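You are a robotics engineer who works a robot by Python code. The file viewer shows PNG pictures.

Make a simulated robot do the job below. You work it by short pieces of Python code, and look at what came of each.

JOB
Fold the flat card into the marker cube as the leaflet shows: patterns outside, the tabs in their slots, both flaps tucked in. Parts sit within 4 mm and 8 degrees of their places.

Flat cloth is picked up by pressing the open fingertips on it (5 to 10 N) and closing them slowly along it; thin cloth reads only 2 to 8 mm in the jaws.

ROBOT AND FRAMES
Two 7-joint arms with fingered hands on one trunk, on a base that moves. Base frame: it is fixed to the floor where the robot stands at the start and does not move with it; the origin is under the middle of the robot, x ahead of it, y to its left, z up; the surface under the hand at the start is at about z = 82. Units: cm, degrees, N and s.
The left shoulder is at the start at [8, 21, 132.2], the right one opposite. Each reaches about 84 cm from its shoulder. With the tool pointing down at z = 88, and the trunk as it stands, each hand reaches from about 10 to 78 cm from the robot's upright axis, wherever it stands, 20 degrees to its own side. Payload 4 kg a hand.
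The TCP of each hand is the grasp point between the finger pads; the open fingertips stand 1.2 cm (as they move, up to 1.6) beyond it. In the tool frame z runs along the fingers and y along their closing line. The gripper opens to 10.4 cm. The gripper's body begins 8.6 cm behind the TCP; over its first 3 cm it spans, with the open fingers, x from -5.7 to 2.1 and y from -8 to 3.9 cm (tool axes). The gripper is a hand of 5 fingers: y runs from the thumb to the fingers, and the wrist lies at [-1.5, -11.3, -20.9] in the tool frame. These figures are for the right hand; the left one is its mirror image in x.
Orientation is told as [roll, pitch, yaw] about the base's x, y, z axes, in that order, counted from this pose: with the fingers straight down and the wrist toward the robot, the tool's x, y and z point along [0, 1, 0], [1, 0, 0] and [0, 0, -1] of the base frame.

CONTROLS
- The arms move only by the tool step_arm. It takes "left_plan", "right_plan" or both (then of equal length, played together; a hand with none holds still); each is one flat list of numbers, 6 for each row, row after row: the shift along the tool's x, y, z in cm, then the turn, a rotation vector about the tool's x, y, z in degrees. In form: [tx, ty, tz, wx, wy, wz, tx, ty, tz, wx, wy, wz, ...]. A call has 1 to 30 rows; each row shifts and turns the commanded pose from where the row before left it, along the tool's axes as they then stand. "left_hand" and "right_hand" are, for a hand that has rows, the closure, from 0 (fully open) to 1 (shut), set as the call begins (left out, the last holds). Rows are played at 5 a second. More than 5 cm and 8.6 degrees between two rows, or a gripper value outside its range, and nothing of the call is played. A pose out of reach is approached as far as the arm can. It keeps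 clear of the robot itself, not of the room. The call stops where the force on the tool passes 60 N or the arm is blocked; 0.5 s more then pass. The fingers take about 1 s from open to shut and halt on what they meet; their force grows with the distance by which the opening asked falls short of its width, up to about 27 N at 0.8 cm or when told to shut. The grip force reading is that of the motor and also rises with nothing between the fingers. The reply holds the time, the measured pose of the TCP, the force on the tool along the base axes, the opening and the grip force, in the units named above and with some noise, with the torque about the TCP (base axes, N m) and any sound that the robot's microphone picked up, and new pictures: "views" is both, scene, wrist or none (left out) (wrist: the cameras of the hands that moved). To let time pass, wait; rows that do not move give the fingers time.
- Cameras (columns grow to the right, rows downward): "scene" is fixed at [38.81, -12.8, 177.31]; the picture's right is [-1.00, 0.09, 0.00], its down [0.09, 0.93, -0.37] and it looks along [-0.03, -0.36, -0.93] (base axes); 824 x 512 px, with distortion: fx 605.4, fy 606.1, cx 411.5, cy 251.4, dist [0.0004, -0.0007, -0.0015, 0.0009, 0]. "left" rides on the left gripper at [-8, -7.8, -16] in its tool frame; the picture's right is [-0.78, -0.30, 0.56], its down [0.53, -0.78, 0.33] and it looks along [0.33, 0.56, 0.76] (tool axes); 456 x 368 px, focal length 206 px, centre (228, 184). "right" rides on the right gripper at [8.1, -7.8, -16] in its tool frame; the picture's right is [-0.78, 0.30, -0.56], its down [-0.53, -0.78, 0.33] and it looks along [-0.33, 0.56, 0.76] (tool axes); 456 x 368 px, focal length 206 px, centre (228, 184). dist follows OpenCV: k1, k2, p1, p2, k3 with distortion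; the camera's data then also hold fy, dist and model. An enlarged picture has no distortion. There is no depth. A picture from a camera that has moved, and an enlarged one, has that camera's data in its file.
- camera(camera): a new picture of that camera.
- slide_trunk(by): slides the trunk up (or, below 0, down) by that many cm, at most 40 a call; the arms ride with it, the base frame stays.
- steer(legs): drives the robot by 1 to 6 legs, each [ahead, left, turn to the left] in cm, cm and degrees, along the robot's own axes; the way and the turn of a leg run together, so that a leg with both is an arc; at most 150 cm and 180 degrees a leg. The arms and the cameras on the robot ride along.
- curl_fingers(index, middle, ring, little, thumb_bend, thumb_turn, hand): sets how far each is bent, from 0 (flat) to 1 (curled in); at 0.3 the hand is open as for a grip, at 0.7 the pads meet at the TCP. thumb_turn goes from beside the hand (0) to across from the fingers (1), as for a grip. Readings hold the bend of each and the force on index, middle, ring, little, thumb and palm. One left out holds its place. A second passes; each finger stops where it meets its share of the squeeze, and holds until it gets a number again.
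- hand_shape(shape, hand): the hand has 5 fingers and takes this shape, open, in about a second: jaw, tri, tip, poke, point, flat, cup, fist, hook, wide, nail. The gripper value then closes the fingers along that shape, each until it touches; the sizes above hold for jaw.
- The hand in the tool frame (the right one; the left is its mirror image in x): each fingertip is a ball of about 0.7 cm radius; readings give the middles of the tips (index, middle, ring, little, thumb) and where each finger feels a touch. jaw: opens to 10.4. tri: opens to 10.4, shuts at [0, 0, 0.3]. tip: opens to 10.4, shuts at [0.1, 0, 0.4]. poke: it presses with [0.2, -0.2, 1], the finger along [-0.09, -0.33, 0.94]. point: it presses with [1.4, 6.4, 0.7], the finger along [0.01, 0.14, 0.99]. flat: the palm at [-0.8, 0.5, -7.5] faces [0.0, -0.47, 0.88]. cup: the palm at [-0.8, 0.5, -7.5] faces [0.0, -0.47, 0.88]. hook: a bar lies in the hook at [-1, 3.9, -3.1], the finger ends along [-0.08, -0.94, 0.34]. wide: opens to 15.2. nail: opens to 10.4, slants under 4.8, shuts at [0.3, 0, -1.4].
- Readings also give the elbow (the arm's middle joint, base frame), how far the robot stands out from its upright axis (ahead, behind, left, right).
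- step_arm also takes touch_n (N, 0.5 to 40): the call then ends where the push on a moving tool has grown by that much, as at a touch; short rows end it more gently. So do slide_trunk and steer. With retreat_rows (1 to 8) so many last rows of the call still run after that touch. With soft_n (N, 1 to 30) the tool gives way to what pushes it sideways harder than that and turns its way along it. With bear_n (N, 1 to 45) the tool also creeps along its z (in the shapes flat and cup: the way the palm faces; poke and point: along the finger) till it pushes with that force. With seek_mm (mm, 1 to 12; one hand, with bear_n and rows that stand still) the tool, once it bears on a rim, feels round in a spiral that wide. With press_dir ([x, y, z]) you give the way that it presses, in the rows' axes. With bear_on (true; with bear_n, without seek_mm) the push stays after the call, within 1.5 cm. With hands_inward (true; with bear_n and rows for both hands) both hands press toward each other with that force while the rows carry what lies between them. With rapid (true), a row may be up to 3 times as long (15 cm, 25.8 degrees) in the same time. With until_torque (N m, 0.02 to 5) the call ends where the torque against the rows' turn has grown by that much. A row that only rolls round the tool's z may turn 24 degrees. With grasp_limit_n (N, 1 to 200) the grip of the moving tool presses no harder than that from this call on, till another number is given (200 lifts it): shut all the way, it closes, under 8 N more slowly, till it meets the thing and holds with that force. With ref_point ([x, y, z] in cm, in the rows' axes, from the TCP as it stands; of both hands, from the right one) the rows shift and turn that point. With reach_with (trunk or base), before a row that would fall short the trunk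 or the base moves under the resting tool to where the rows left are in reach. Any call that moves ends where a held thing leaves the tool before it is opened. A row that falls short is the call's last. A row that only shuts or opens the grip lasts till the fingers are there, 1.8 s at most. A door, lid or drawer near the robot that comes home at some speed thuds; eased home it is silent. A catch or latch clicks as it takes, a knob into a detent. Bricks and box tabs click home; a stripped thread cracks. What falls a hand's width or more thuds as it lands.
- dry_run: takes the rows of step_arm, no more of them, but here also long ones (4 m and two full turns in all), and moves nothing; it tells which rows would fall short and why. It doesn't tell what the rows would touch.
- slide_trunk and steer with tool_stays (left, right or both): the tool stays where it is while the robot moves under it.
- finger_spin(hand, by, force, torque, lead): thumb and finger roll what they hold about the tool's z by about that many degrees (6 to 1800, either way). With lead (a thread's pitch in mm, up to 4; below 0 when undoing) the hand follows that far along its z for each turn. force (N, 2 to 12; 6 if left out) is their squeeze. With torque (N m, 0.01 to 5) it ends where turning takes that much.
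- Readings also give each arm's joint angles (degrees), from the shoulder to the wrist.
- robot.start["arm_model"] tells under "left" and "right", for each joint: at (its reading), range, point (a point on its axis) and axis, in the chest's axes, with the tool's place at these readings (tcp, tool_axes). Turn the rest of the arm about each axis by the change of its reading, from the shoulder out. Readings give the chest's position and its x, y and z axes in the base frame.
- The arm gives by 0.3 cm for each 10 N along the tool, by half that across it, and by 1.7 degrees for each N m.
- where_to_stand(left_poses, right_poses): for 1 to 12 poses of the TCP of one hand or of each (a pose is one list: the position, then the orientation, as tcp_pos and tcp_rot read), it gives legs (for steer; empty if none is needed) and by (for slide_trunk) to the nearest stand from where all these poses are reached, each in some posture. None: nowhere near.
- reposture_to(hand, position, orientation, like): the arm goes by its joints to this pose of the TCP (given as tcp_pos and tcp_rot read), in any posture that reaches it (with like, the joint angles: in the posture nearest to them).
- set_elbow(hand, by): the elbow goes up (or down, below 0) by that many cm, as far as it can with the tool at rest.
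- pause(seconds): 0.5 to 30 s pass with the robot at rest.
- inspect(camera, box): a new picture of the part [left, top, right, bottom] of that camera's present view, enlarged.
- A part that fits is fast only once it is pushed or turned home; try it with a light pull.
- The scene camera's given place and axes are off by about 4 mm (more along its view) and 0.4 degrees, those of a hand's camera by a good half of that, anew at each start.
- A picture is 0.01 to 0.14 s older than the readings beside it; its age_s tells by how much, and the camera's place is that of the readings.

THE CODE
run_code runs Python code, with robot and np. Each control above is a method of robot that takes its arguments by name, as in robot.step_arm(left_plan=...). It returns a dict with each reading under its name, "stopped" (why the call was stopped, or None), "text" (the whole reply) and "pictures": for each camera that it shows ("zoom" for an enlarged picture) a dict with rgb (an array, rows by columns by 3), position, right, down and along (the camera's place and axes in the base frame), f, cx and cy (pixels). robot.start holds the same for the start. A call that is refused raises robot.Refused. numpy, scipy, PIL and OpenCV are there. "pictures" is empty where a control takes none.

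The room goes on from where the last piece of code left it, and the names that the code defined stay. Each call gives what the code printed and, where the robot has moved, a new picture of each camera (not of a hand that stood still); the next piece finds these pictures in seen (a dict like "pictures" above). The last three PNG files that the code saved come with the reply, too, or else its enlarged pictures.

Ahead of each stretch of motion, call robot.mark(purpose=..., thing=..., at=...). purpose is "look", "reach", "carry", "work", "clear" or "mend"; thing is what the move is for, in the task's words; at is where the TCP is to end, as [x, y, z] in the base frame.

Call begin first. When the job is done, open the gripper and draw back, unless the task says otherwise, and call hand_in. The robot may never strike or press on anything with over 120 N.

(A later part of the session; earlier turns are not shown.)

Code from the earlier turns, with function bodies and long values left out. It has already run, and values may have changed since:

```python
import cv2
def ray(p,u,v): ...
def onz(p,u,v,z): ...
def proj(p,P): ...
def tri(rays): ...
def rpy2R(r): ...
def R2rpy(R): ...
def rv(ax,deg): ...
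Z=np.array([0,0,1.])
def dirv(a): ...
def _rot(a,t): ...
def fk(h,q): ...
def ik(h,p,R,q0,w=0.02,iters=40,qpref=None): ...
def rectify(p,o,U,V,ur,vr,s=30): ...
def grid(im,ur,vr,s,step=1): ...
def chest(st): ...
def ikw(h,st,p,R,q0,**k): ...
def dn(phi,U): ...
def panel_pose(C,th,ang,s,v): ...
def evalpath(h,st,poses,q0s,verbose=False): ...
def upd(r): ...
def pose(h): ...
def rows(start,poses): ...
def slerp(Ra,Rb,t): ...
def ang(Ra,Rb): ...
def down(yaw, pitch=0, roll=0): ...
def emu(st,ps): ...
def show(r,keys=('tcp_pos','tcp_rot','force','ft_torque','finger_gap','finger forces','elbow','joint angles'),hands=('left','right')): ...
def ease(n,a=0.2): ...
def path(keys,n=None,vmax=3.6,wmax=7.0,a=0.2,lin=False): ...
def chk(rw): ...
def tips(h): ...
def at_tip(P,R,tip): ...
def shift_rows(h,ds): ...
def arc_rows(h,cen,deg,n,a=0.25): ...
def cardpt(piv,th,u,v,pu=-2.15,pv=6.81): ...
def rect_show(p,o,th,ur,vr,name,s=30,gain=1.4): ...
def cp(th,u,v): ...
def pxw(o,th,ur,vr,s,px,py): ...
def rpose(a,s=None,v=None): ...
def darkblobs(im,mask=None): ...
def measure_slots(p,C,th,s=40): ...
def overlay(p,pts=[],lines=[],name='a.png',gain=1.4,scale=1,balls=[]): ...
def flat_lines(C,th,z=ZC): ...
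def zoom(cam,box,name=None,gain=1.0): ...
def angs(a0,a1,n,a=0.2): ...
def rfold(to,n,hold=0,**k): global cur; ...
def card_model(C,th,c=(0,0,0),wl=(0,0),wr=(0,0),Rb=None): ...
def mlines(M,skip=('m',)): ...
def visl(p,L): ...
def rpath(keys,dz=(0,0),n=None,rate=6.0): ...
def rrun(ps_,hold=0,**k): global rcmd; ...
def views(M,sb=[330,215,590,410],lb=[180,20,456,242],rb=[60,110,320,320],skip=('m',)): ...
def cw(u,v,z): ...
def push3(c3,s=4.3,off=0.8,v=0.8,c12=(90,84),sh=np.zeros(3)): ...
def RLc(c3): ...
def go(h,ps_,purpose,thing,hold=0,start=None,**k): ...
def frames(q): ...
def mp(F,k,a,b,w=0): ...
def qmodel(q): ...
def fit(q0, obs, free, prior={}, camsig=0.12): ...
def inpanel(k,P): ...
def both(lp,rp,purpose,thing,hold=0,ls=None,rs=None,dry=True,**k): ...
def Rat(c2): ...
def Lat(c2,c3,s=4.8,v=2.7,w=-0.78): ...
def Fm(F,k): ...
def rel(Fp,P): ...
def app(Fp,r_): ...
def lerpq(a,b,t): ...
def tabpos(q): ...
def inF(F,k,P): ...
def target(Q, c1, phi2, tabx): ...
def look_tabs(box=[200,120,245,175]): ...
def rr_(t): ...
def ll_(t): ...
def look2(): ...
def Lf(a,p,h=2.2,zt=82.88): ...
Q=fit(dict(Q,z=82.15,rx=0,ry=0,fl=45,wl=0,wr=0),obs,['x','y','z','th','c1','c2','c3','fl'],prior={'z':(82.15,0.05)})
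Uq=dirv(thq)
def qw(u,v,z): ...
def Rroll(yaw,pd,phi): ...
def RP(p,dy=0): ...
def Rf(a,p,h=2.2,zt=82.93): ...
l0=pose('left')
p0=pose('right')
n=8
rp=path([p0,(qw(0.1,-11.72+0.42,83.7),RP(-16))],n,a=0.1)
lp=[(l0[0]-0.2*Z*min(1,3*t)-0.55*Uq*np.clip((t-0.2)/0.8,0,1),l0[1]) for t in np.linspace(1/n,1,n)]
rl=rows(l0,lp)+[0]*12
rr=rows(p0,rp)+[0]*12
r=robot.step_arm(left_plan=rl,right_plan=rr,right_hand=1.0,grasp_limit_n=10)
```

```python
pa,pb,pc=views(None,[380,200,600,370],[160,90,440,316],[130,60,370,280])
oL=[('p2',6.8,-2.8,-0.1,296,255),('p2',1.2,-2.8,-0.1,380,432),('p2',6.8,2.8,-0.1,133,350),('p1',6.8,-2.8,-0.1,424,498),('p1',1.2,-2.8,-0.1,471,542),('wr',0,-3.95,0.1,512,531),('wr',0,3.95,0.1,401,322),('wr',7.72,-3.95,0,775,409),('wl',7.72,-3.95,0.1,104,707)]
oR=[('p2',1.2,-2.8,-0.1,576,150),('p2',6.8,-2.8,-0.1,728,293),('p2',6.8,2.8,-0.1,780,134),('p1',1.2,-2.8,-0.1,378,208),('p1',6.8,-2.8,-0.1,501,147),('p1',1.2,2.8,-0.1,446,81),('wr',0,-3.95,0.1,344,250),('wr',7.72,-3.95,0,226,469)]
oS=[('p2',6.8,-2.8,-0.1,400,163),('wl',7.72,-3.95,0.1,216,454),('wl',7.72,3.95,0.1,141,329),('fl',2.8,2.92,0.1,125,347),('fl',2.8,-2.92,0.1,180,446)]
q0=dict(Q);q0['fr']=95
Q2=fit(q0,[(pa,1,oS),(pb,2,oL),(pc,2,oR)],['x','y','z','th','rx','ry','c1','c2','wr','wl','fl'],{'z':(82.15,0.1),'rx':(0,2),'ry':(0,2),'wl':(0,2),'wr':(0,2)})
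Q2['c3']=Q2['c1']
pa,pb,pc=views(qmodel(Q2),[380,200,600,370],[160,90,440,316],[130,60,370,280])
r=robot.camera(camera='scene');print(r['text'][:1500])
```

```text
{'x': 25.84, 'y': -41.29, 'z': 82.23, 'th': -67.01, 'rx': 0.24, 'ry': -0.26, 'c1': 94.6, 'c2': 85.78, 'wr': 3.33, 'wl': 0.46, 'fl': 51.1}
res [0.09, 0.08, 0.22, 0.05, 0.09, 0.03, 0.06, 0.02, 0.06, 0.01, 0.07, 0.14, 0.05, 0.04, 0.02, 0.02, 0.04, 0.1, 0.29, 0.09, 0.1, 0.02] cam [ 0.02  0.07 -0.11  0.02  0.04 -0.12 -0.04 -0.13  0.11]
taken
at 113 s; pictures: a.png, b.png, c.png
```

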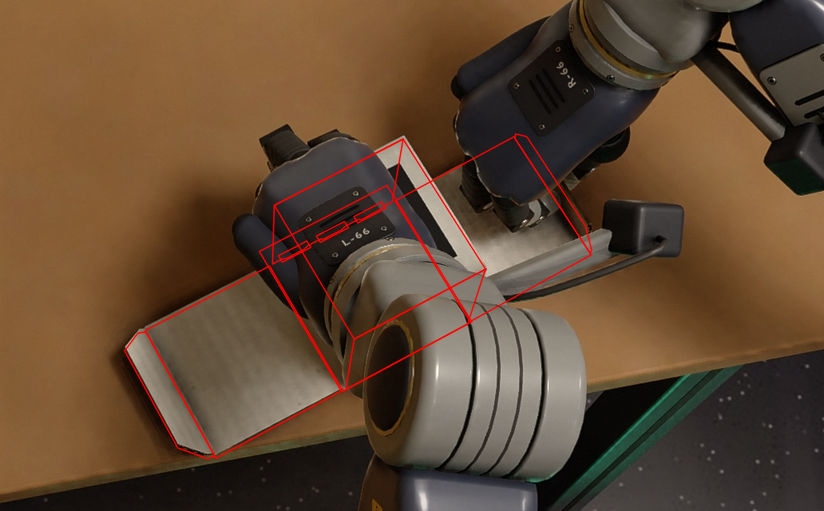

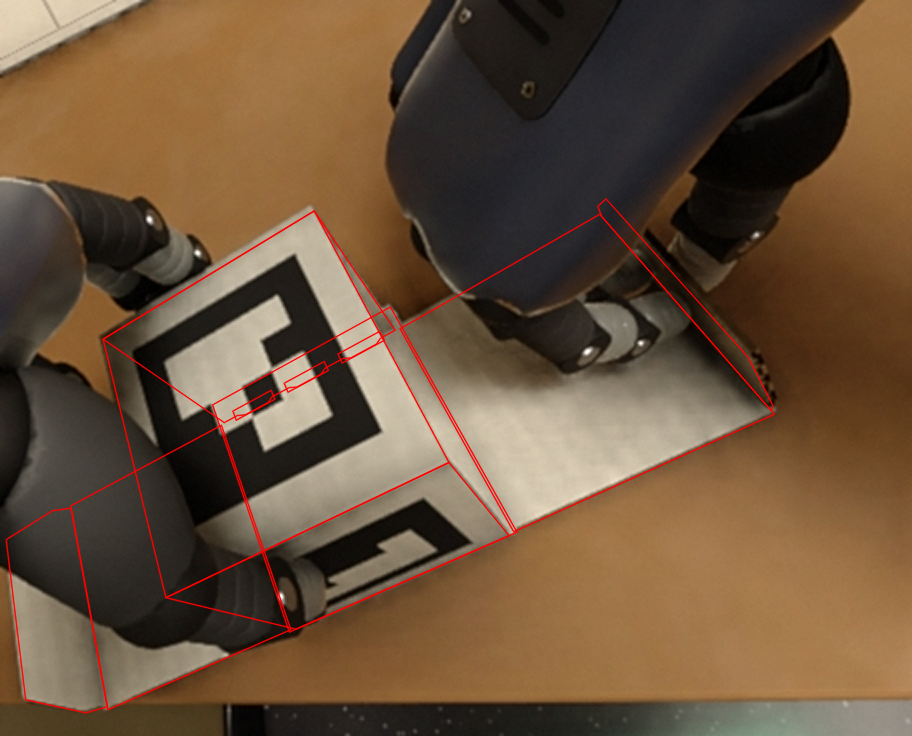

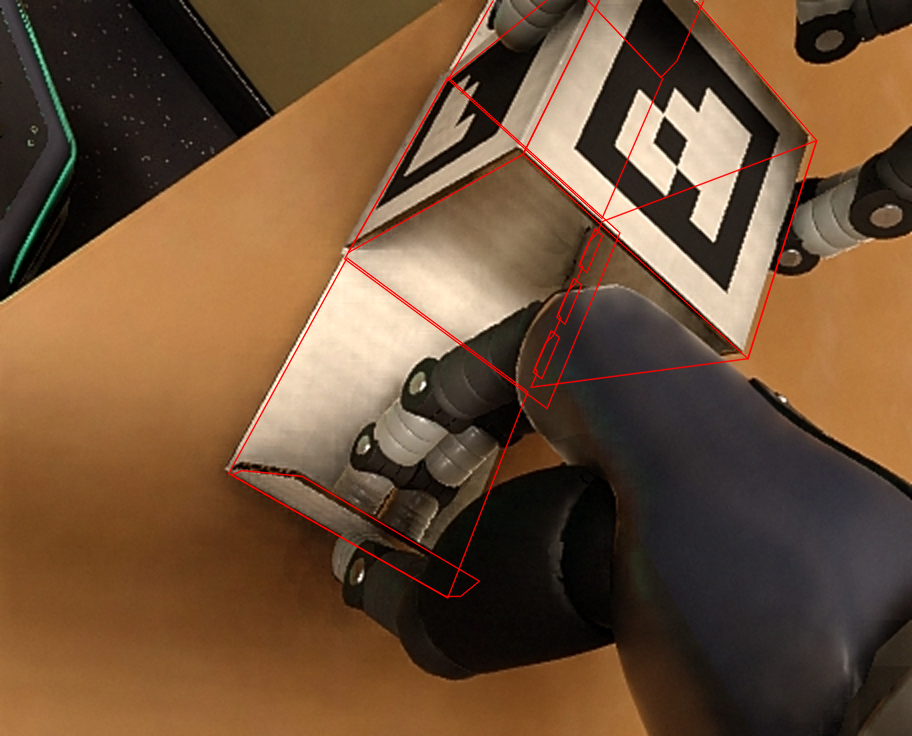

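```python
Q=Q2
thq=Q['th'];Uq=dirv(thq);Vq=dirv(thq+90);Cq=np.array([Q['x'],Q['y'],0]);print(Uq,Vq)
def qw(u,v,z): return Cq+u*Uq+v*Vq+z*Z
def wq(P): d=np.array(P)-Cq;return np.round([d@Uq,d@Vq,d[2]],2)
r=robot.pause(seconds=0.5);upd(r);print(r['text'])
for h in('left','right'):
    print(h,[list(wq(t)) for t in tips(h)])
```

```text
[ 0.39 -0.92  0.  ] [0.92 0.39 0.  ]
t: 114.0
left_tcp_pos: [27.03, -41.24, 88.68]
left_tcp_rot: [-6.6, -0.4, -67.1]
left_force: [2.7, -1.4, 4.3]
left_mean force: [3.32, -1.35, 4.39]
left_ft_torque: [0.1, 0.03, 0.18]
left_finger_gap: 7.52
left_gripper_force: 9.9
left_shape: tri
left_bend: [0.39, 0.39, 1.0, 1.0, 0.43, 0.99]
left_finger forces: [7.6, 5.0, 0.1, 0.2, 10.5, 0.0]
left_fingertips: [[-0.8, 4.64, 0.32], [0.97, 4.68, 0.37], [2.49, -0.38, -6.55], [3.71, -0.65, -7.07], [-0.1, -4.61, 0.26]]
left_touch: [[-0.72, 4.26, 0.26], [0.85, 4.25, 0.35], -, -, [-0.13, -4.03, 0.38]]
left_joint angles: [-42.2, 27.0, -3.4, 91.0, -17.0, -84.6, 38.2]
left_elbow: [33.86, -4.46, 93.71]
right_tcp_pos: [15.04, -46.21, 83.67]
right_tcp_rot: [-0.2, 15.9, 21.8]
right_force: [-1.3, 1.1, 0.5]
right_mean force: [-1.46, 1.23, 0.78]
right_ft_torque: [0.06, -0.03, 0.04]
right_finger_gap: 0.95
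right_gripper_force: 10.3
right_shape: tri
right_bend: [0.7, 0.7, 1.0, 1.0, 0.67, 1.0]
right_finger forces: [2.9, 2.7, 0.0, 0.1, 5.7, 0.0]
right_fingertips: [[0.74, 0.76, 0.31], [-0.91, 0.85, 0.21], [-2.49, -0.44, -6.54], [-3.73, -0.64, -7.1], [0.13, -0.59, 0.1]]
right_touch: [[0.59, 0.5, 0.56], [-0.93, 0.25, 0.27], -, -, [0.12, -0.02, -0.01]]
right_joint angles: [42.1, 31.1, -43.1, 88.3, 43.3, -104.8, -71.5]
right_elbow: [-4.78, -26.66, 94.85]
trunk travel left (down, up): [-58.8, 25.2]
robot x, y, heading: [13.74, 3.46, -60.9]
stands out: [53.2, 27.0, 30.0, 37.6]
chest position: [14.02, 3.67, 121.2]
chest axes: [[0.4867, -0.8736, -0.0019], [0.8736, 0.4867, 0.0008], [0.0003, -0.0021, 1.0]]
left [[np.float64(5.06), np.float64(0.28), np.float64(88.49)], [np.float64(5.11), np.float64(2.03), np.float64(88.23)], [np.float64(0.0), np.float64(4.34), np.float64(94.9)], [np.float64(-0.27), np.float64(5.61), np.float64(95.27)], [np.float64(-4.19), np.float64(0.99), np.float64(88.4)]]
right [[np.float64(-0.41), np.float64(-11.2), np.float64(83.16)], [np.float64(1.24), np.float64(-11.12), np.float64(83.24)], [np.float64(2.81), np.float64(-10.55), np.float64(90.09)], [np.float64(4.05), np.float64(-10.61), np.float64(90.69)], [np.float64(0.17), np.float64(-12.46), np.float64(83.74)]]
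at 114 s; pictures: scene
```

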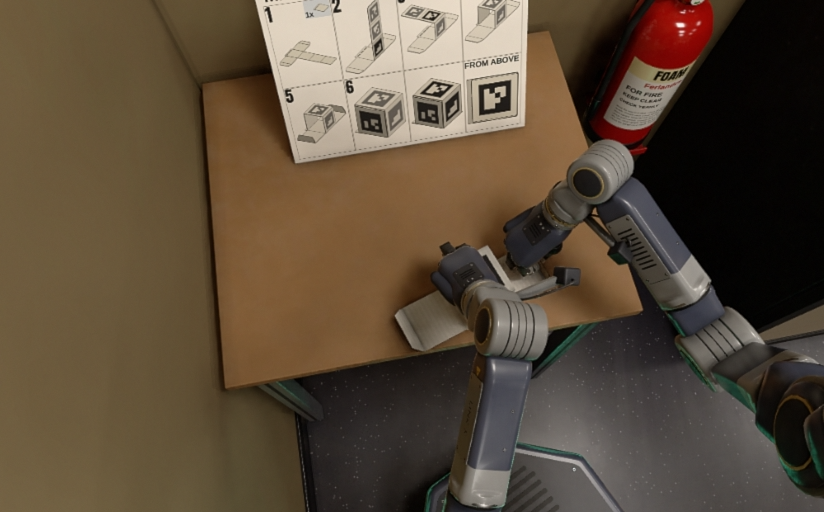

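```python
pL,RL=pose('left');pR,RR=pose('right')
lp=[(pL-Uq*0.35*k/3-Z*0.06*k/3,RL) for k in(1,2,3)]
rp=[(pR+Uq*0.3*k/3-Z*0.1*k/3,RR) for k in(1,2,3)]
r=both(lp,rp,'work','tube (square it)',hold=2)
def fU(r,h): f=np.array(r.get(h+'_mean force') or r[h+'_force']);return np.round([f@Uq,f@Vq,f[2]],2)
print(fU(r,'left'),fU(r,'right'))
pa,pb,pc=views(None,[380,200,600,370],[160,90,440,316],[130,60,370,280])
```

```text
(5, np.float64(0.12), np.float64(0.0)) (5, np.float64(0.11), np.float64(0.0))
t 115.0 stopped None {"left joints allow a turn about the tool's z of": [200.0, -140.0], "right joints allow a turn about the tool's z of": [110.0, -120.0], 'robot x, y, heading': [13.74, 3.46, -60.9], 'chest position': [14.02, 3.68, 121.2]}
  left {'tcp_pos': [26.96, -40.8, 88.7], 'tcp_rot': [-6.6, -0.5, -66.6], 'force': [2.9, -3.3, 6.0], 'ft_torque': [0.0, 0.03, 0.38], 'finger_gap': 7.53, 'finger forces': [8.2, 5.6, 0.0, 0.1, 9.6, 0.0], 'elbow': [33.67, -4.26, 93.63], 'joint angles': [-42.4, 26.4, -3.5, 91.7, -17.5, -84.7, 38.8]}
  right {'tcp_pos': [15.17, -46.31, 83.61], 'tcp_rot': [-0.1, 15.8, 21.9], 'force': [-1.5, 3.8, 0.8], 'ft_torque': [0.05, 0.0, 0.07], 'finger_gap': 0.79, 'finger forces': [3.4, 3.1, 0.0, 0.1, 5.8, 0.1], 'elbow': [-4.99, -26.97, 94.9], 'joint angles': [41.8, 31.4, -43.0, 87.6, 43.5, -104.5, -71.7]}
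  L err [0.07 0.12 0.08] R err [0.01 0.18 0.04] [[-0.82, 4.32, 0.17], [0.88, 4.39, 0.28], None, None, [-0.03, -3.91, 0.31]] [2.79, -3.35, 6.25] [-1.59, 3.21, 0.64]
[4.17 1.26 6.25] [-3.58 -0.21  0.64]
at 115 s; pictures: scene, a.png, b.png, c.png
```

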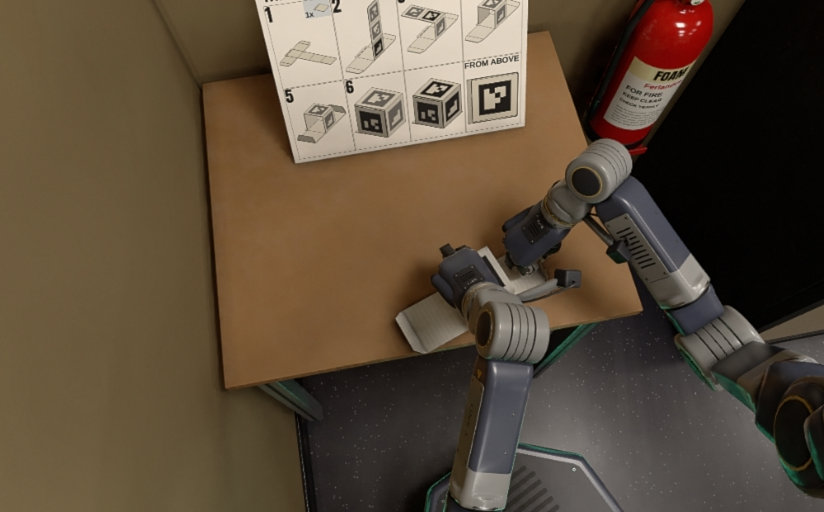

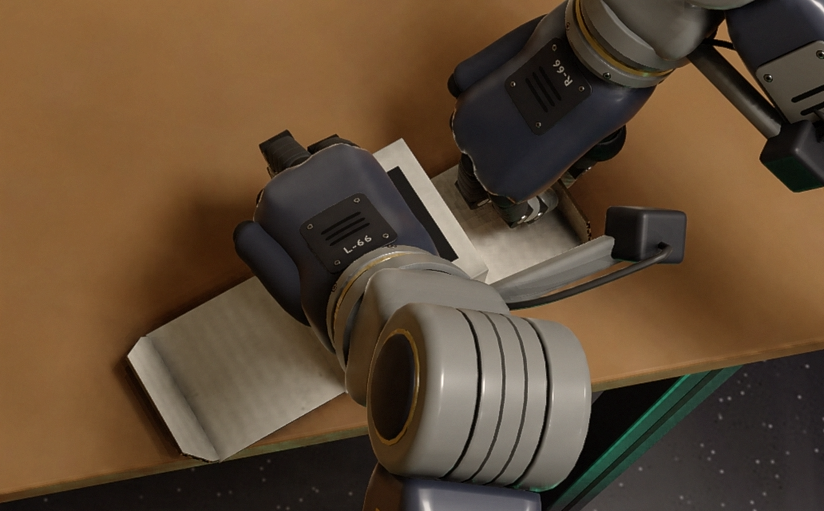

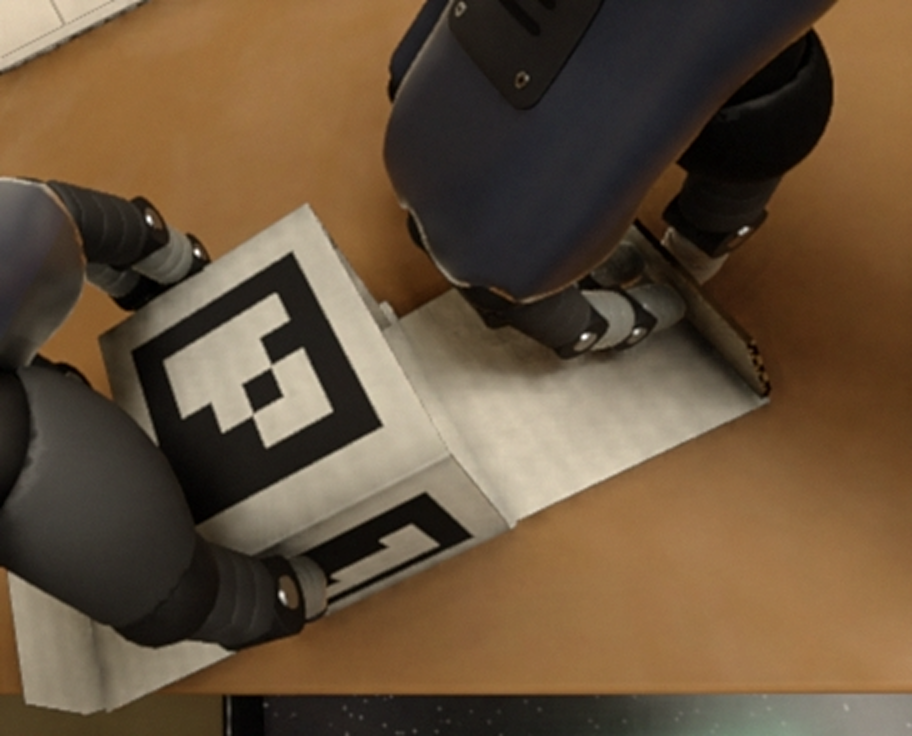

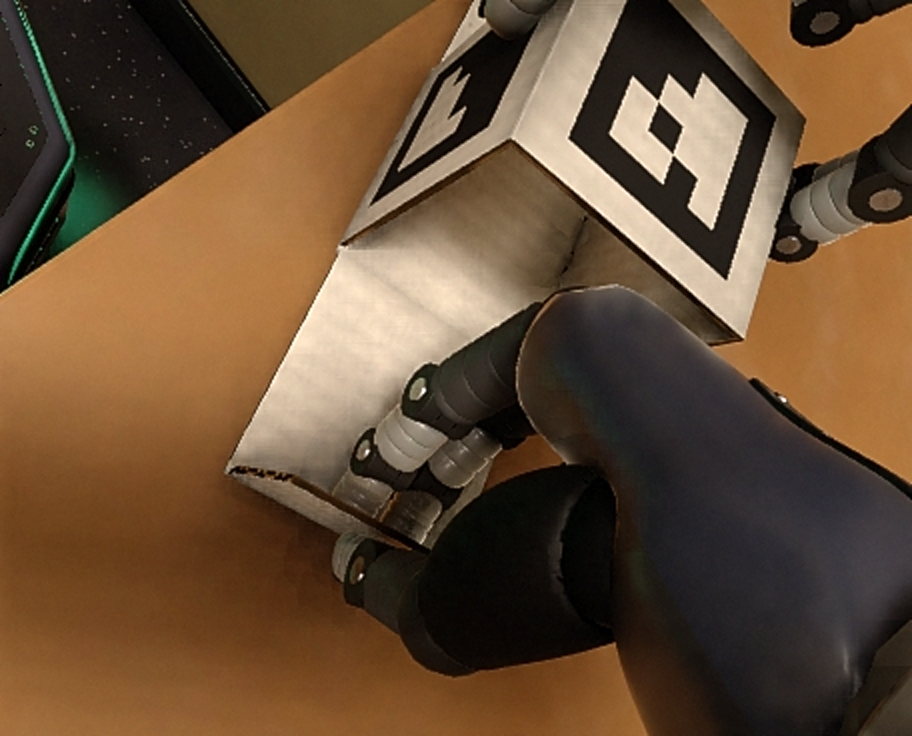

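```python
oL=[('p2',6.8,-2.8,-0.1,293,252),('p2',1.2,-2.8,-0.1,383,426),('p2',6.8,2.8,-0.1,132,351),('p1',6.8,-2.8,-0.1,426,492),('p1',1.2,-2.8,-0.1,473,536),('wr',0,-3.95,0.1,514,524),('wr',0,3.95,0.1,397,320),('wr',7.72,-3.95,0,770,399),('wl',7.72,-3.95,0.1,107,710)]
oR=[('p2',1.2,-2.8,-0.1,569,138),('p2',6.8,-2.8,-0.1,725,281),('p2',6.8,2.8,-0.1,776,119),('p1',1.2,-2.8,-0.1,371,204),('p1',6.8,-2.8,-0.1,491,135),('p1',1.2,2.8,-0.1,439,73),('wr',0,-3.95,0.1,339,247),('wr',7.72,-3.95,0,225,471)]
oS=[('p2',6.8,-2.8,-0.1,398,166),('wl',7.72,-3.95,0.1,220,461),('wl',7.72,3.95,0.1,144,337),('fl',2.8,2.92,0.1,127,355),('fl',2.8,-2.92,0.1,183,454)]
Q2=fit(Q,[(pa,1,oS),(pb,2,oL),(pc,2,oR)],['x','y','z','th','rx','ry','c1','c2','wr','wl','fl'],{'z':(82.15,0.1),'rx':(0,2),'ry':(0,2),'wl':(0,2),'wr':(0,2)})
Q2['c3']=Q2['c1']
p=zoom('left',[325,215,385,263],'a.png',1.5)
p=zoom('right',[380,140,450,196],'b.png',2.2)
p=zoom('scene',[250,0,540,170],'c.png',1.0)
```

```text
{'x': 25.79, 'y': -41.18, 'z': 82.21, 'th': -65.53, 'rx': 0.29, 'ry': -0.37, 'c1': 94.13, 'c2': 86.06, 'wr': 2.65, 'wl': 0.36, 'fl': 50.77}
res [0.07, 0.05, 0.12, 0.08, 0.08, 0.03, 0.03, 0.04, 0.05, 0.01, 0.05, 0.09, 0.04, 0.04, 0.02, 0.02, 0.04, 0.06, 0.2, 0.06, 0.1, 0.04] cam [-0.06  0.07 -0.09 -0.01  0.05 -0.2   0.07 -0.13  0.2 ]
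at 115 s; pictures: a.png, b.png, c.png
```

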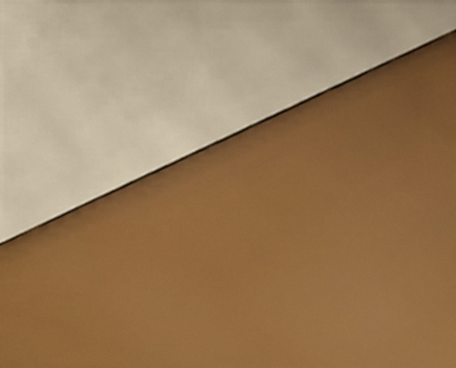

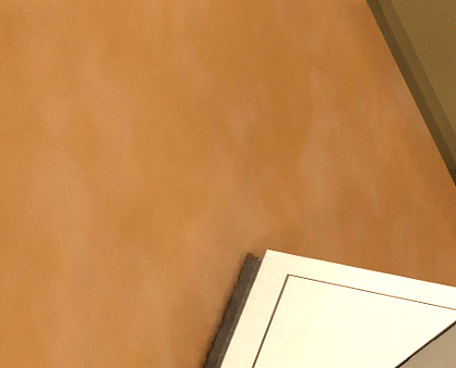

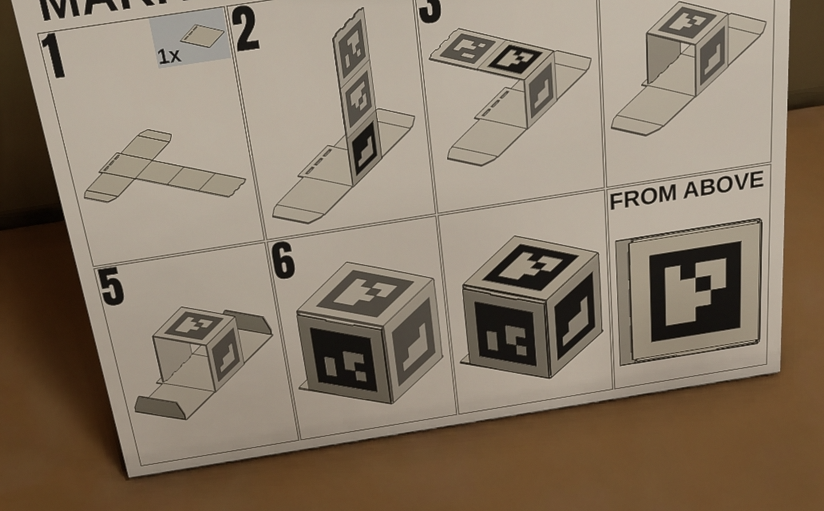

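```python
Q=Q2
p=zoom('left',[248,155,310,205]);overlay(p,name='a.png',scale=2,gain=1.5)
p=zoom('right',[255,110,317,160]);overlay(p,name='b.png',scale=2,gain=4.0)
p=zoom('scene',[455,60,535,135]);overlay(p,name='c.png',scale=1,gain=1.2)
print(tabpos(Q))
```

```text
[ 3.96 -0.   -0.14]
at 115 s; pictures: a.png, b.png, c.png
```

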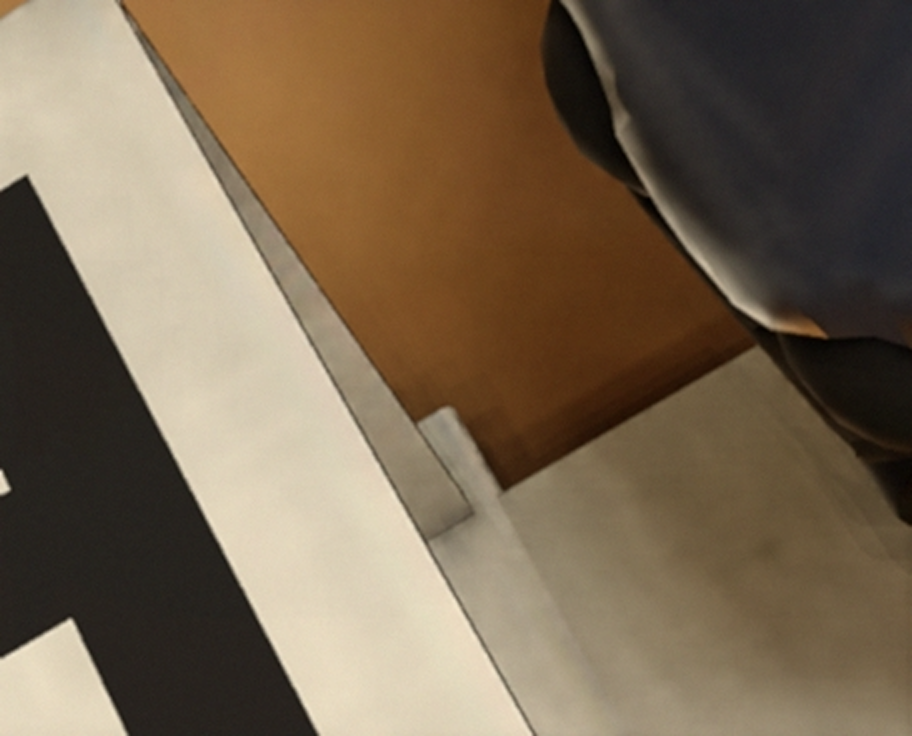

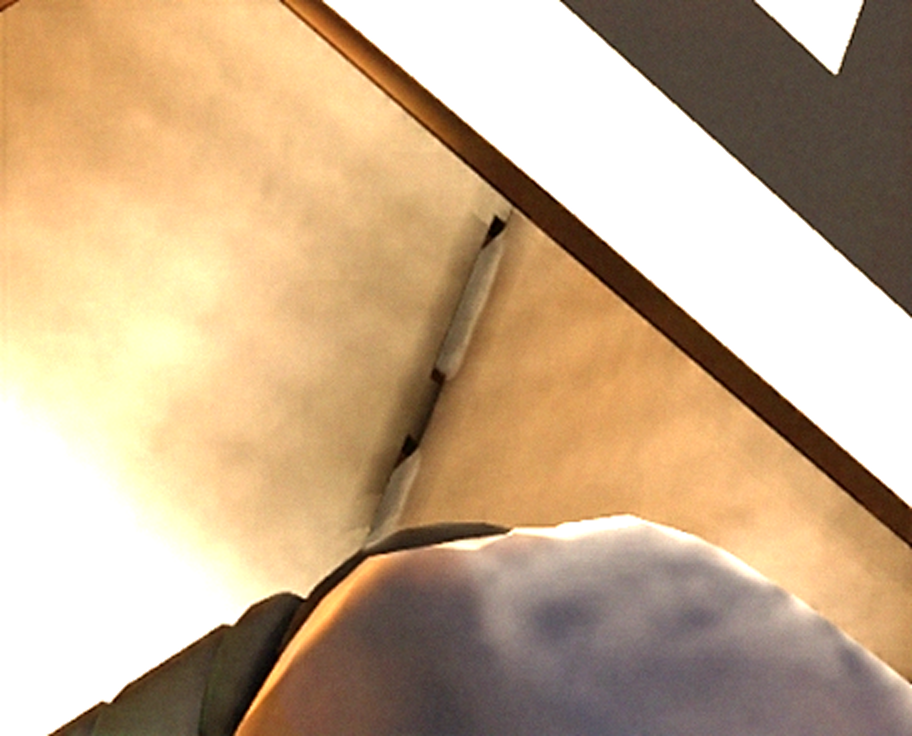

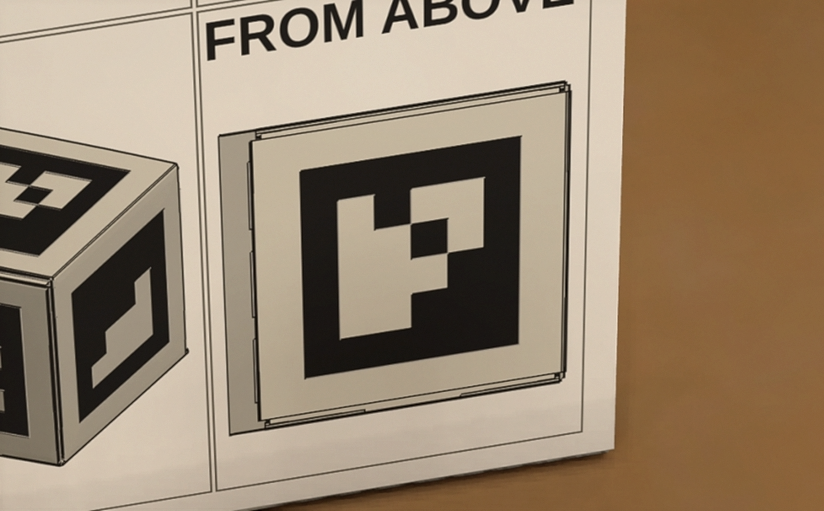

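```python
thq=Q['th'];Uq=dirv(thq);Vq=dirv(thq+90);Cq=np.array([Q['x'],Q['y'],0])
cL=lp[-1];cR=rp[-1];last=4.17
for i in range(3):
    lp=[(cL[0]-Uq*0.2*k/2-Z*0.1*k/2,rv(Z,-1.0*k/2)@cL[1]) for k in(1,2)]
    rp=[(cR[0]+Uq*0.1*k/2,cR[1]) for k in(1,2)]
    r=both(lp,rp,'mend','tube (square it)',hold=2,ls=cL,rs=cR)
    cL=lp[-1];cR=rp[-1]
    f=fU(r,'left');print('>>',f,fU(r,'right'),r.get('sound'),r.get('sounds'))
    if f[0]<last+0.3 or f[0]>10 or r.get('stopped') or 'click' in r['text']: break
    last=f[0]
pa,pb,pc=views(None,[380,200,600,370],[160,90,440,316],[130,60,370,280])
```

```text
(4, np.float64(0.11), np.float64(0.5)) (4, np.float64(0.05), np.float64(0.0))
t 116.0 stopped None {"left joints allow a turn about the tool's z of": [200.0, -140.0], "right joints allow a turn about the tool's z of": [110.0, -130.0], 'robot x, y, heading': [13.74, 3.46, -60.9], 'chest position': [14.02, 3.67, 121.2]}
  left {'tcp_pos': [27.03, -40.76, 88.7], 'tcp_rot': [-6.7, -0.6, -67.6], 'force': [3.8, -4.7, 7.2], 'ft_torque': [-0.08, 0.01, 0.51], 'finger_gap': 7.4, 'finger forces': [9.1, 6.0, 0.1, 0.1, 9.3, 0.0], 'elbow': [33.77, -3.92, 93.5], 'joint angles': [-42.3, 26.0, -3.5, 92.1, -16.9, -84.4, 38.0]}
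  right {'tcp_pos': [15.21, -46.33, 83.56], 'tcp_rot': [-0.1, 15.9, 21.9], 'force': [-2.4, 3.5, 0.9], 'ft_torque': [0.03, 0.0, 0.05], 'finger_gap': 0.79, 'finger forces': [3.4, 2.9, 0.0, 0.0, 5.8, 0.0], 'elbow': [-5.13, -27.13, 94.83], 'joint angles': [41.7, 31.4, -43.0, 87.5, 43.5, -104.4, -71.6]}
  L err [ 0.22 -0.02  0.18] R err [ 0.01  0.25 -0.01] [[-0.93, 4.42, 0.2], [0.89, 4.32, 0.27], None, None, [-0.03, -3.96, 0.31]] [4.47, -4.92, 6.73] [-2.84, 3.66, 0.79]
>> [6.33 2.03 6.73] [-4.51 -1.07  0.79] None None
(4, np.float64(0.11), np.float64(0.5)) (4, np.float64(0.05), np.float64(0.0))
t 116.9 stopped None {"left joints allow a turn about the tool's z of": [200.0, -140.0], "right joints allow a turn about the tool's z of": [110.0, -130.0], 'robot x, y, heading': [13.74, 3.46, -60.9], 'chest position': [13.89, 3.7, 121.23]}
  left {'tcp_pos': [26.83, -40.66, 88.71], 'tcp_rot': [-6.6, -0.4, -68.4], 'force': [5.4, -4.1, 6.6], 'ft_torque': [-0.04, 0.01, 0.49], 'finger_gap': 7.61, 'finger forces': [9.5, 5.4, 0.0, 0.0, 9.5, 0.0], 'elbow': [33.95, -3.91, 93.36], 'joint angles': [-42.1, 26.0, -3.5, 92.2, -16.2, -84.2, 37.0]}
  right {'tcp_pos': [15.24, -46.61, 83.48], 'tcp_rot': [-0.1, 15.9, 21.9], 'force': [-2.7, 4.5, 2.3], 'ft_torque': [0.04, -0.02, 0.02], 'finger_gap': 0.62, 'finger forces': [2.4, 3.4, 0.1, 0.0, 6.0, 0.1], 'elbow': [-4.72, -27.36, 95.11], 'joint angles': [41.5, 31.7, -42.9, 87.1, 43.6, -104.2, -71.6]}
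  L err [ 0.1  -0.11  0.29] R err [-0.    0.06 -0.09] [[-0.88, 4.5, 0.2], [0.82, 4.33, 0.29], None, None, [0.2, -3.89, 0.27]] [4.0, -4.63, 6.58] [-2.7, 4.44, 1.53]
>> [5.87 1.72 6.58] [-5.16 -0.62  1.53] None None
at 117 s; pictures: scene, a.png, b.png, c.png
```

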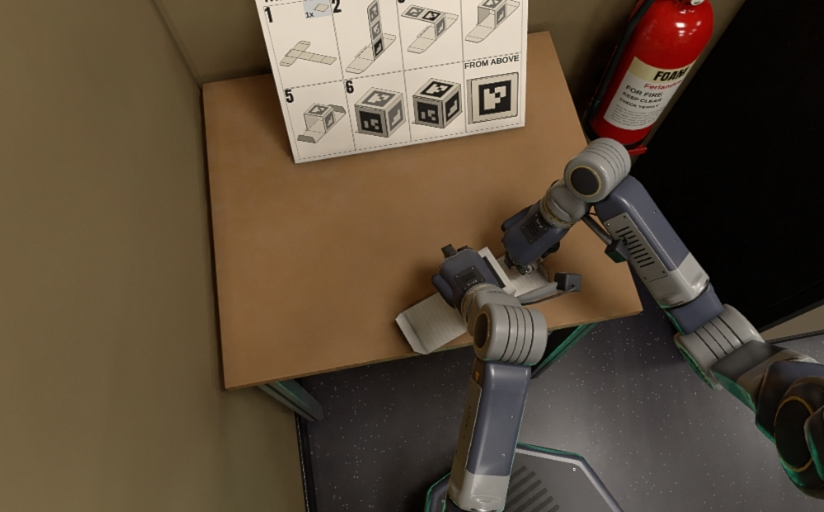

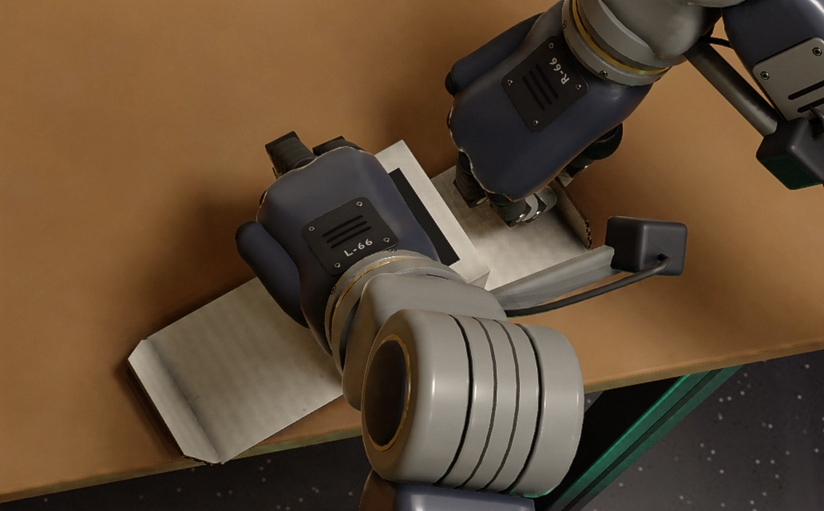

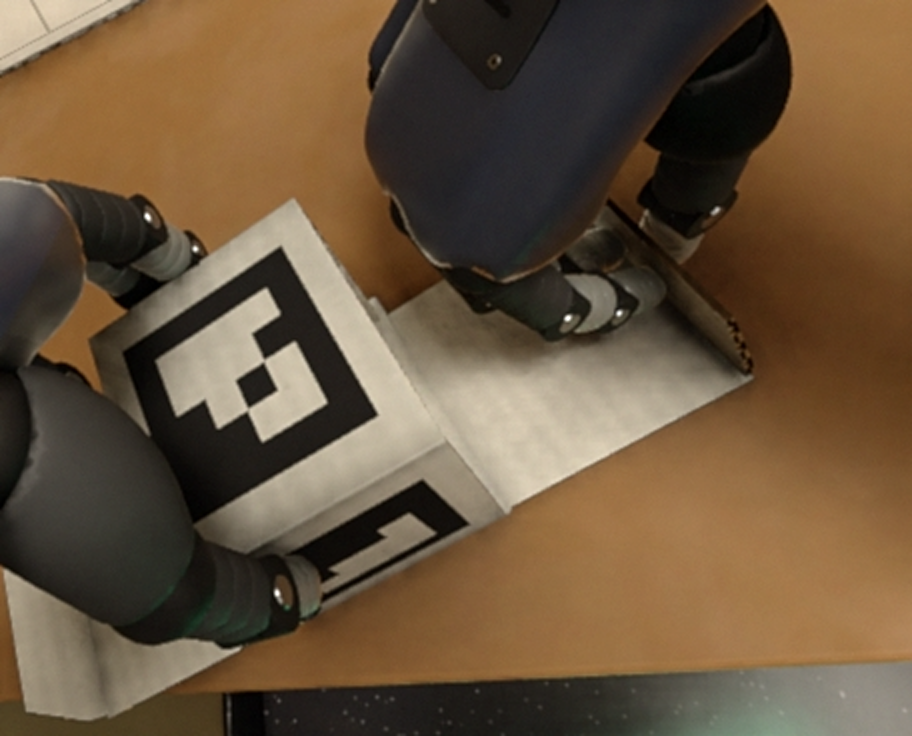

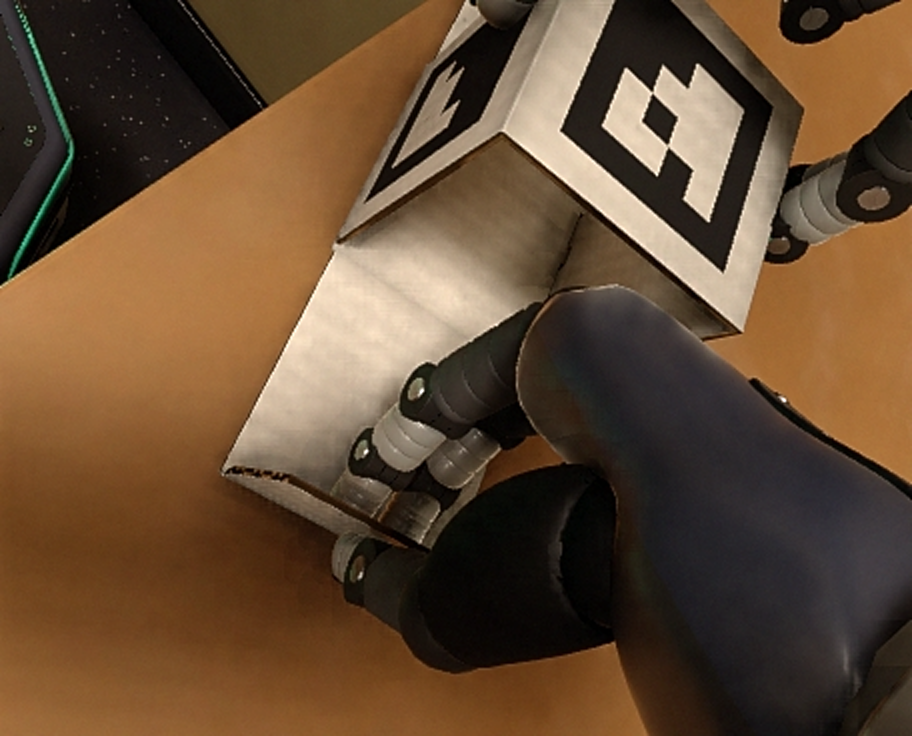

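```python
def refine(p,sc,pts,win=5):
    g=cv2.cvtColor(p['rgb'].astype(np.uint8),cv2.COLOR_RGB2GRAY).astype(np.float32)
    if sc!=1:g=cv2.resize(g,None,fx=sc,fy=sc,interpolation=cv2.INTER_CUBIC)
    out=[]
    for k,a,b,w,u,v in pts:
        if k[0]=='p' and w<0 and abs(b)<3:
            c=cv2.cornerSubPix(g,np.array([[[u,v]]],np.float32),(win,win),(-1,-1),(3,40,0.01))[0,0]
            if np.hypot(c[0]-u,c[1]-v)<5:u,v=float(c[0]),float(c[1])
        out.append((k,a,b,w,u,v))
    return out
oL=[('p2',6.8,-2.8,-0.1,282,246),('p2',1.2,-2.8,-0.1,377,415),('p2',6.8,2.8,-0.1,123,352),('p1',6.8,-2.8,-0.1,422,479),('p1',1.2,-2.8,-0.1,469,524),('wr',0,-3.95,0.1,508,511),('wr',0,3.95,0.1,387,314),('wr',7.72,-3.95,0,754,376),('wl',7.72,-3.95,0.1,109,716)]
oR=[('p2',1.2,-2.8,-0.1,560,131),('p2',6.8,-2.8,-0.1,724,272),('p2',6.8,2.8,-0.1,773,109),('p1',1.2,-2.8,-0.1,364,202),('p1',6.8,-2.8,-0.1,482,128),('p1',1.2,2.8,-0.1,432,69),('wr',0,-3.95,0.1,333,246),('wr',7.72,-3.95,0,221,472)]
oS=[('p2',6.8,-2.8,-0.1,398,168),('wl',7.72,-3.95,0.1,221,463),('wl',7.72,3.95,0.1,145,339),('fl',2.8,2.92,0.1,128,358),('fl',2.8,-2.92,0.1,184,456)]
Q2=fit(Q,[(pa,1,oS),(pb,2,refine(pb,2,oL,8)),(pc,2,refine(pc,2,oR,8))],['x','y','z','th','rx','ry','c1','c2','wr','wl','fl'],{'z':(82.15,0.1),'rx':(0,2),'ry':(0,2),'wl':(0,2),'wr':(0,2)})
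Q2['c3']=Q2['c1'];Q=Q2
```

```text
{'x': 25.76, 'y': -41.05, 'z': 82.19, 'th': -65.07, 'rx': 0.08, 'ry': -0.27, 'c1': 93.29, 'c2': 85.67, 'wr': 3.04, 'wl': 0.51, 'fl': 50.93}
res [0.05, 0.06, 0.07, 0.07, 0.07, 0.02, 0.01, 0.04, 0.02, 0.02, 0.08, 0.1, 0.03, 0.02, 0.01, 0.01, 0.05, 0.02, 0.2, 0.06, 0.09, 0.06] cam [-0.09  0.16 -0.08  0.08  0.   -0.11  0.01 -0.17  0.14]
at 117 s; pictures: none, as the robot has not moved
```

```python
thq=Q['th'];Uq=dirv(thq);Vq=dirv(thq+90);Cq=np.array([Q['x'],Q['y'],0])
lp=[(cL[0]+Uq*0.45*k/2+Vq*0.15*k/2+Z*0.05*k/2,rv(Z,1.8*k/2)@cL[1]) for k in(1,2)]
rp=[(cR[0]-Uq*0.3*k/2,cR[1]) for k in(1,2)]
r=both(lp,rp,'mend','tube (square it)',hold=2,ls=cL,rs=cR)
cL=lp[-1];cR=rp[-1]
print('>>',fU(r,'left'),fU(r,'right'))
pa,pb,pc=views(None,[380,200,600,370],[160,90,440,316],[130,60,370,280])
```

```text
(4, np.float64(0.24), np.float64(0.9)) (4, np.float64(0.15), np.float64(0.0))
t 117.9 stopped None {"left joints allow a turn about the tool's z of": [200.0, -140.0], "right joints allow a turn about the tool's z of": [110.0, -120.0], 'robot x, y, heading': [13.74, 3.46, -60.9], 'chest position': [13.85, 3.68, 121.23]}
  left {'tcp_pos': [26.86, -40.8, 88.67], 'tcp_rot': [-6.9, -0.4, -67.4], 'force': [0.9, -1.4, 5.8], 'ft_torque': [0.05, 0.0, 0.39], 'finger_gap': 7.48, 'finger forces': [7.3, 4.3, 0.0, 0.0, 10.2, 0.0], 'elbow': [33.87, -4.17, 93.39], 'joint angles': [-42.2, 26.2, -3.5, 91.7, -16.8, -84.3, 38.3]}
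  right {'tcp_pos': [15.15, -46.29, 83.65], 'tcp_rot': [-0.2, 15.9, 21.8], 'force': [0.0, 2.1, -0.2], 'ft_torque': [-0.03, -0.04, 0.03], 'finger_gap': 0.64, 'finger forces': [2.6, 3.7, 0.1, 0.1, 6.2, 0.1], 'elbow': [-5.02, -26.79, 94.83], 'joint angles': [41.9, 31.2, -43.0, 87.8, 43.3, -104.4, -71.7]}
  L err [-0.19  0.1   0.2 ] R err [0.04 0.11 0.08] [[-0.99, 4.33, 0.32], [0.84, 4.16, 0.3], None, None, [0.16, -4.03, 0.31]] [0.2, -1.69, 6.15] [-0.74, 2.15, 0.74]
>> [ 1.62 -0.53  6.15] [-2.26  0.24  0.74]
at 118 s; pictures: scene, a.png, b.png, c.png
```

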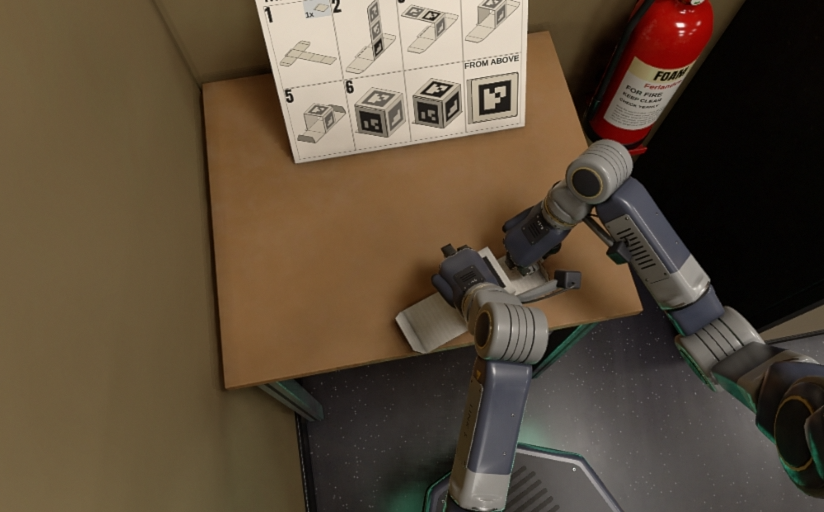

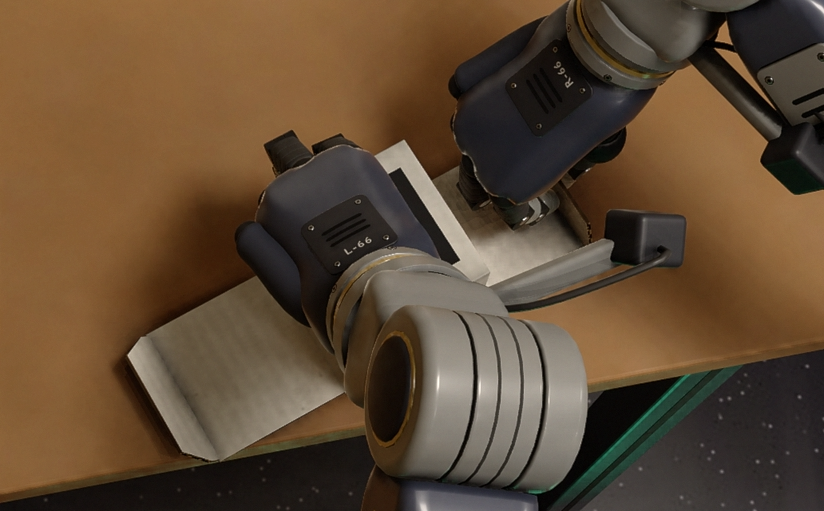

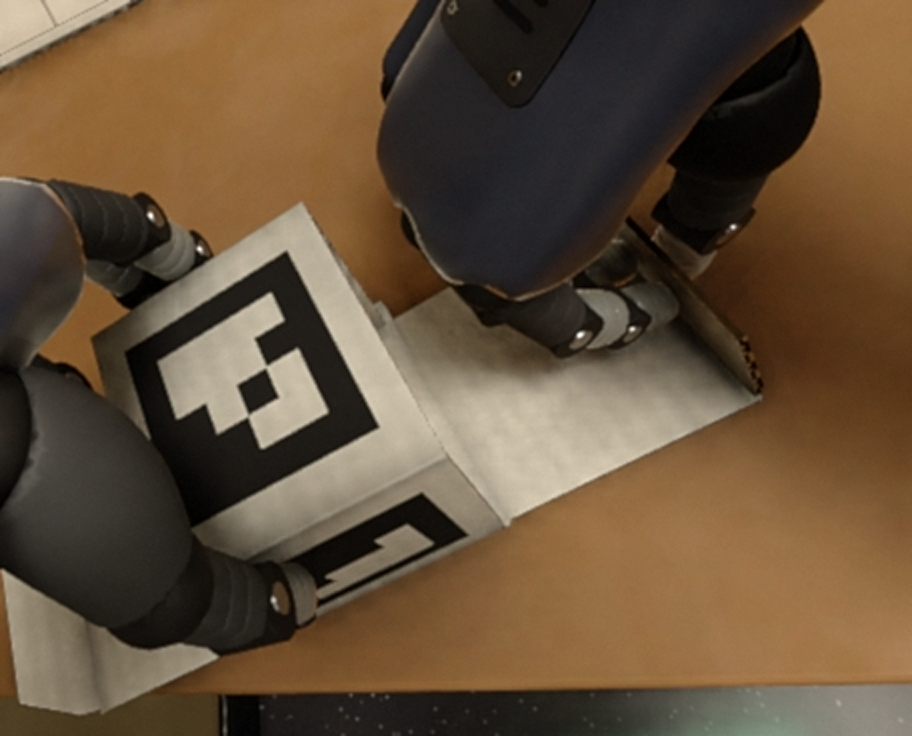

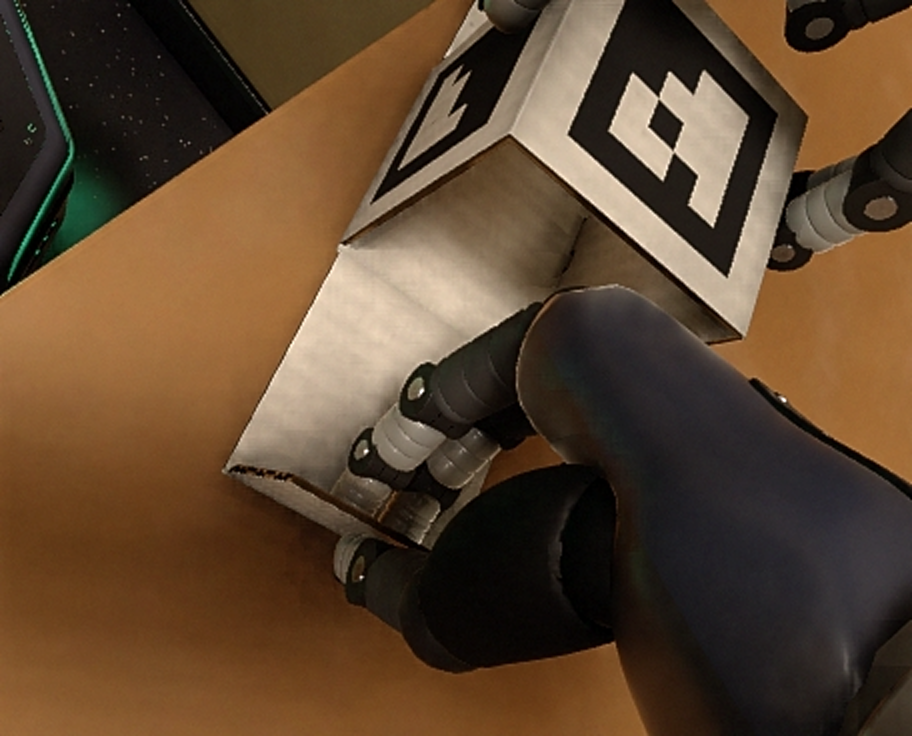

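```python
oL=[('p2',6.8,-2.8,-0.1,288,252),('p2',1.2,-2.8,-0.1,378,427),('p2',6.8,2.8,-0.1,125,351),('p1',6.8,-2.8,-0.1,422,492),('p1',1.2,-2.8,-0.1,467,536),('wr',0,-3.95,0.1,508,523),('wr',0,3.95,0.1,393,319),('wr',7.72,-3.95,0,763,398),('wl',7.72,-3.95,0.1,102,711)]
oR=[('p2',1.2,-2.8,-0.1,567,134),('p2',6.8,-2.8,-0.1,727,277),('p2',6.8,2.8,-0.1,778,116),('p1',1.2,-2.8,-0.1,371,204),('p1',6.8,-2.8,-0.1,489,131),('p1',1.2,2.8,-0.1,439,72),('wr',0,-3.95,0.1,339,247),('wr',7.72,-3.95,0,223,470)]
oS=[('p2',6.8,-2.8,-0.1,399,168),('wl',7.72,-3.95,0.1,219,460),('wl',7.72,3.95,0.1,143,336),('fl',2.8,2.92,0.1,126,354),('fl',2.8,-2.92,0.1,182,453)]
Q2=fit(Q,[(pa,1,oS),(pb,2,refine(pb,2,oL,8)),(pc,2,refine(pc,2,oR,8))],['x','y','z','th','rx','ry','c1','c2','wr','wl','fl'],{'z':(82.15,0.1),'rx':(0,2),'ry':(0,2),'wl':(0,2),'wr':(0,2)})
Q2['c3']=Q2['c1'];Q=Q2
```

```text
{'x': 25.81, 'y': -41.11, 'z': 82.21, 'th': -65.83, 'rx': 0.16, 'ry': -0.16, 'c1': 93.26, 'c2': 85.74, 'wr': 1.92, 'wl': 0.68, 'fl': 50.81}
res [0.06, 0.09, 0.13, 0.08, 0.08, 0.03, 0.01, 0.05, 0.03, 0.02, 0.07, 0.11, 0.03, 0.03, 0.02, 0.01, 0.04, 0.03, 0.19, 0.06, 0.08, 0.04] cam [-0.05  0.12 -0.08  0.05  0.03 -0.16  0.01 -0.16  0.14]
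at 118 s; pictures: none, as the robot has not moved
```

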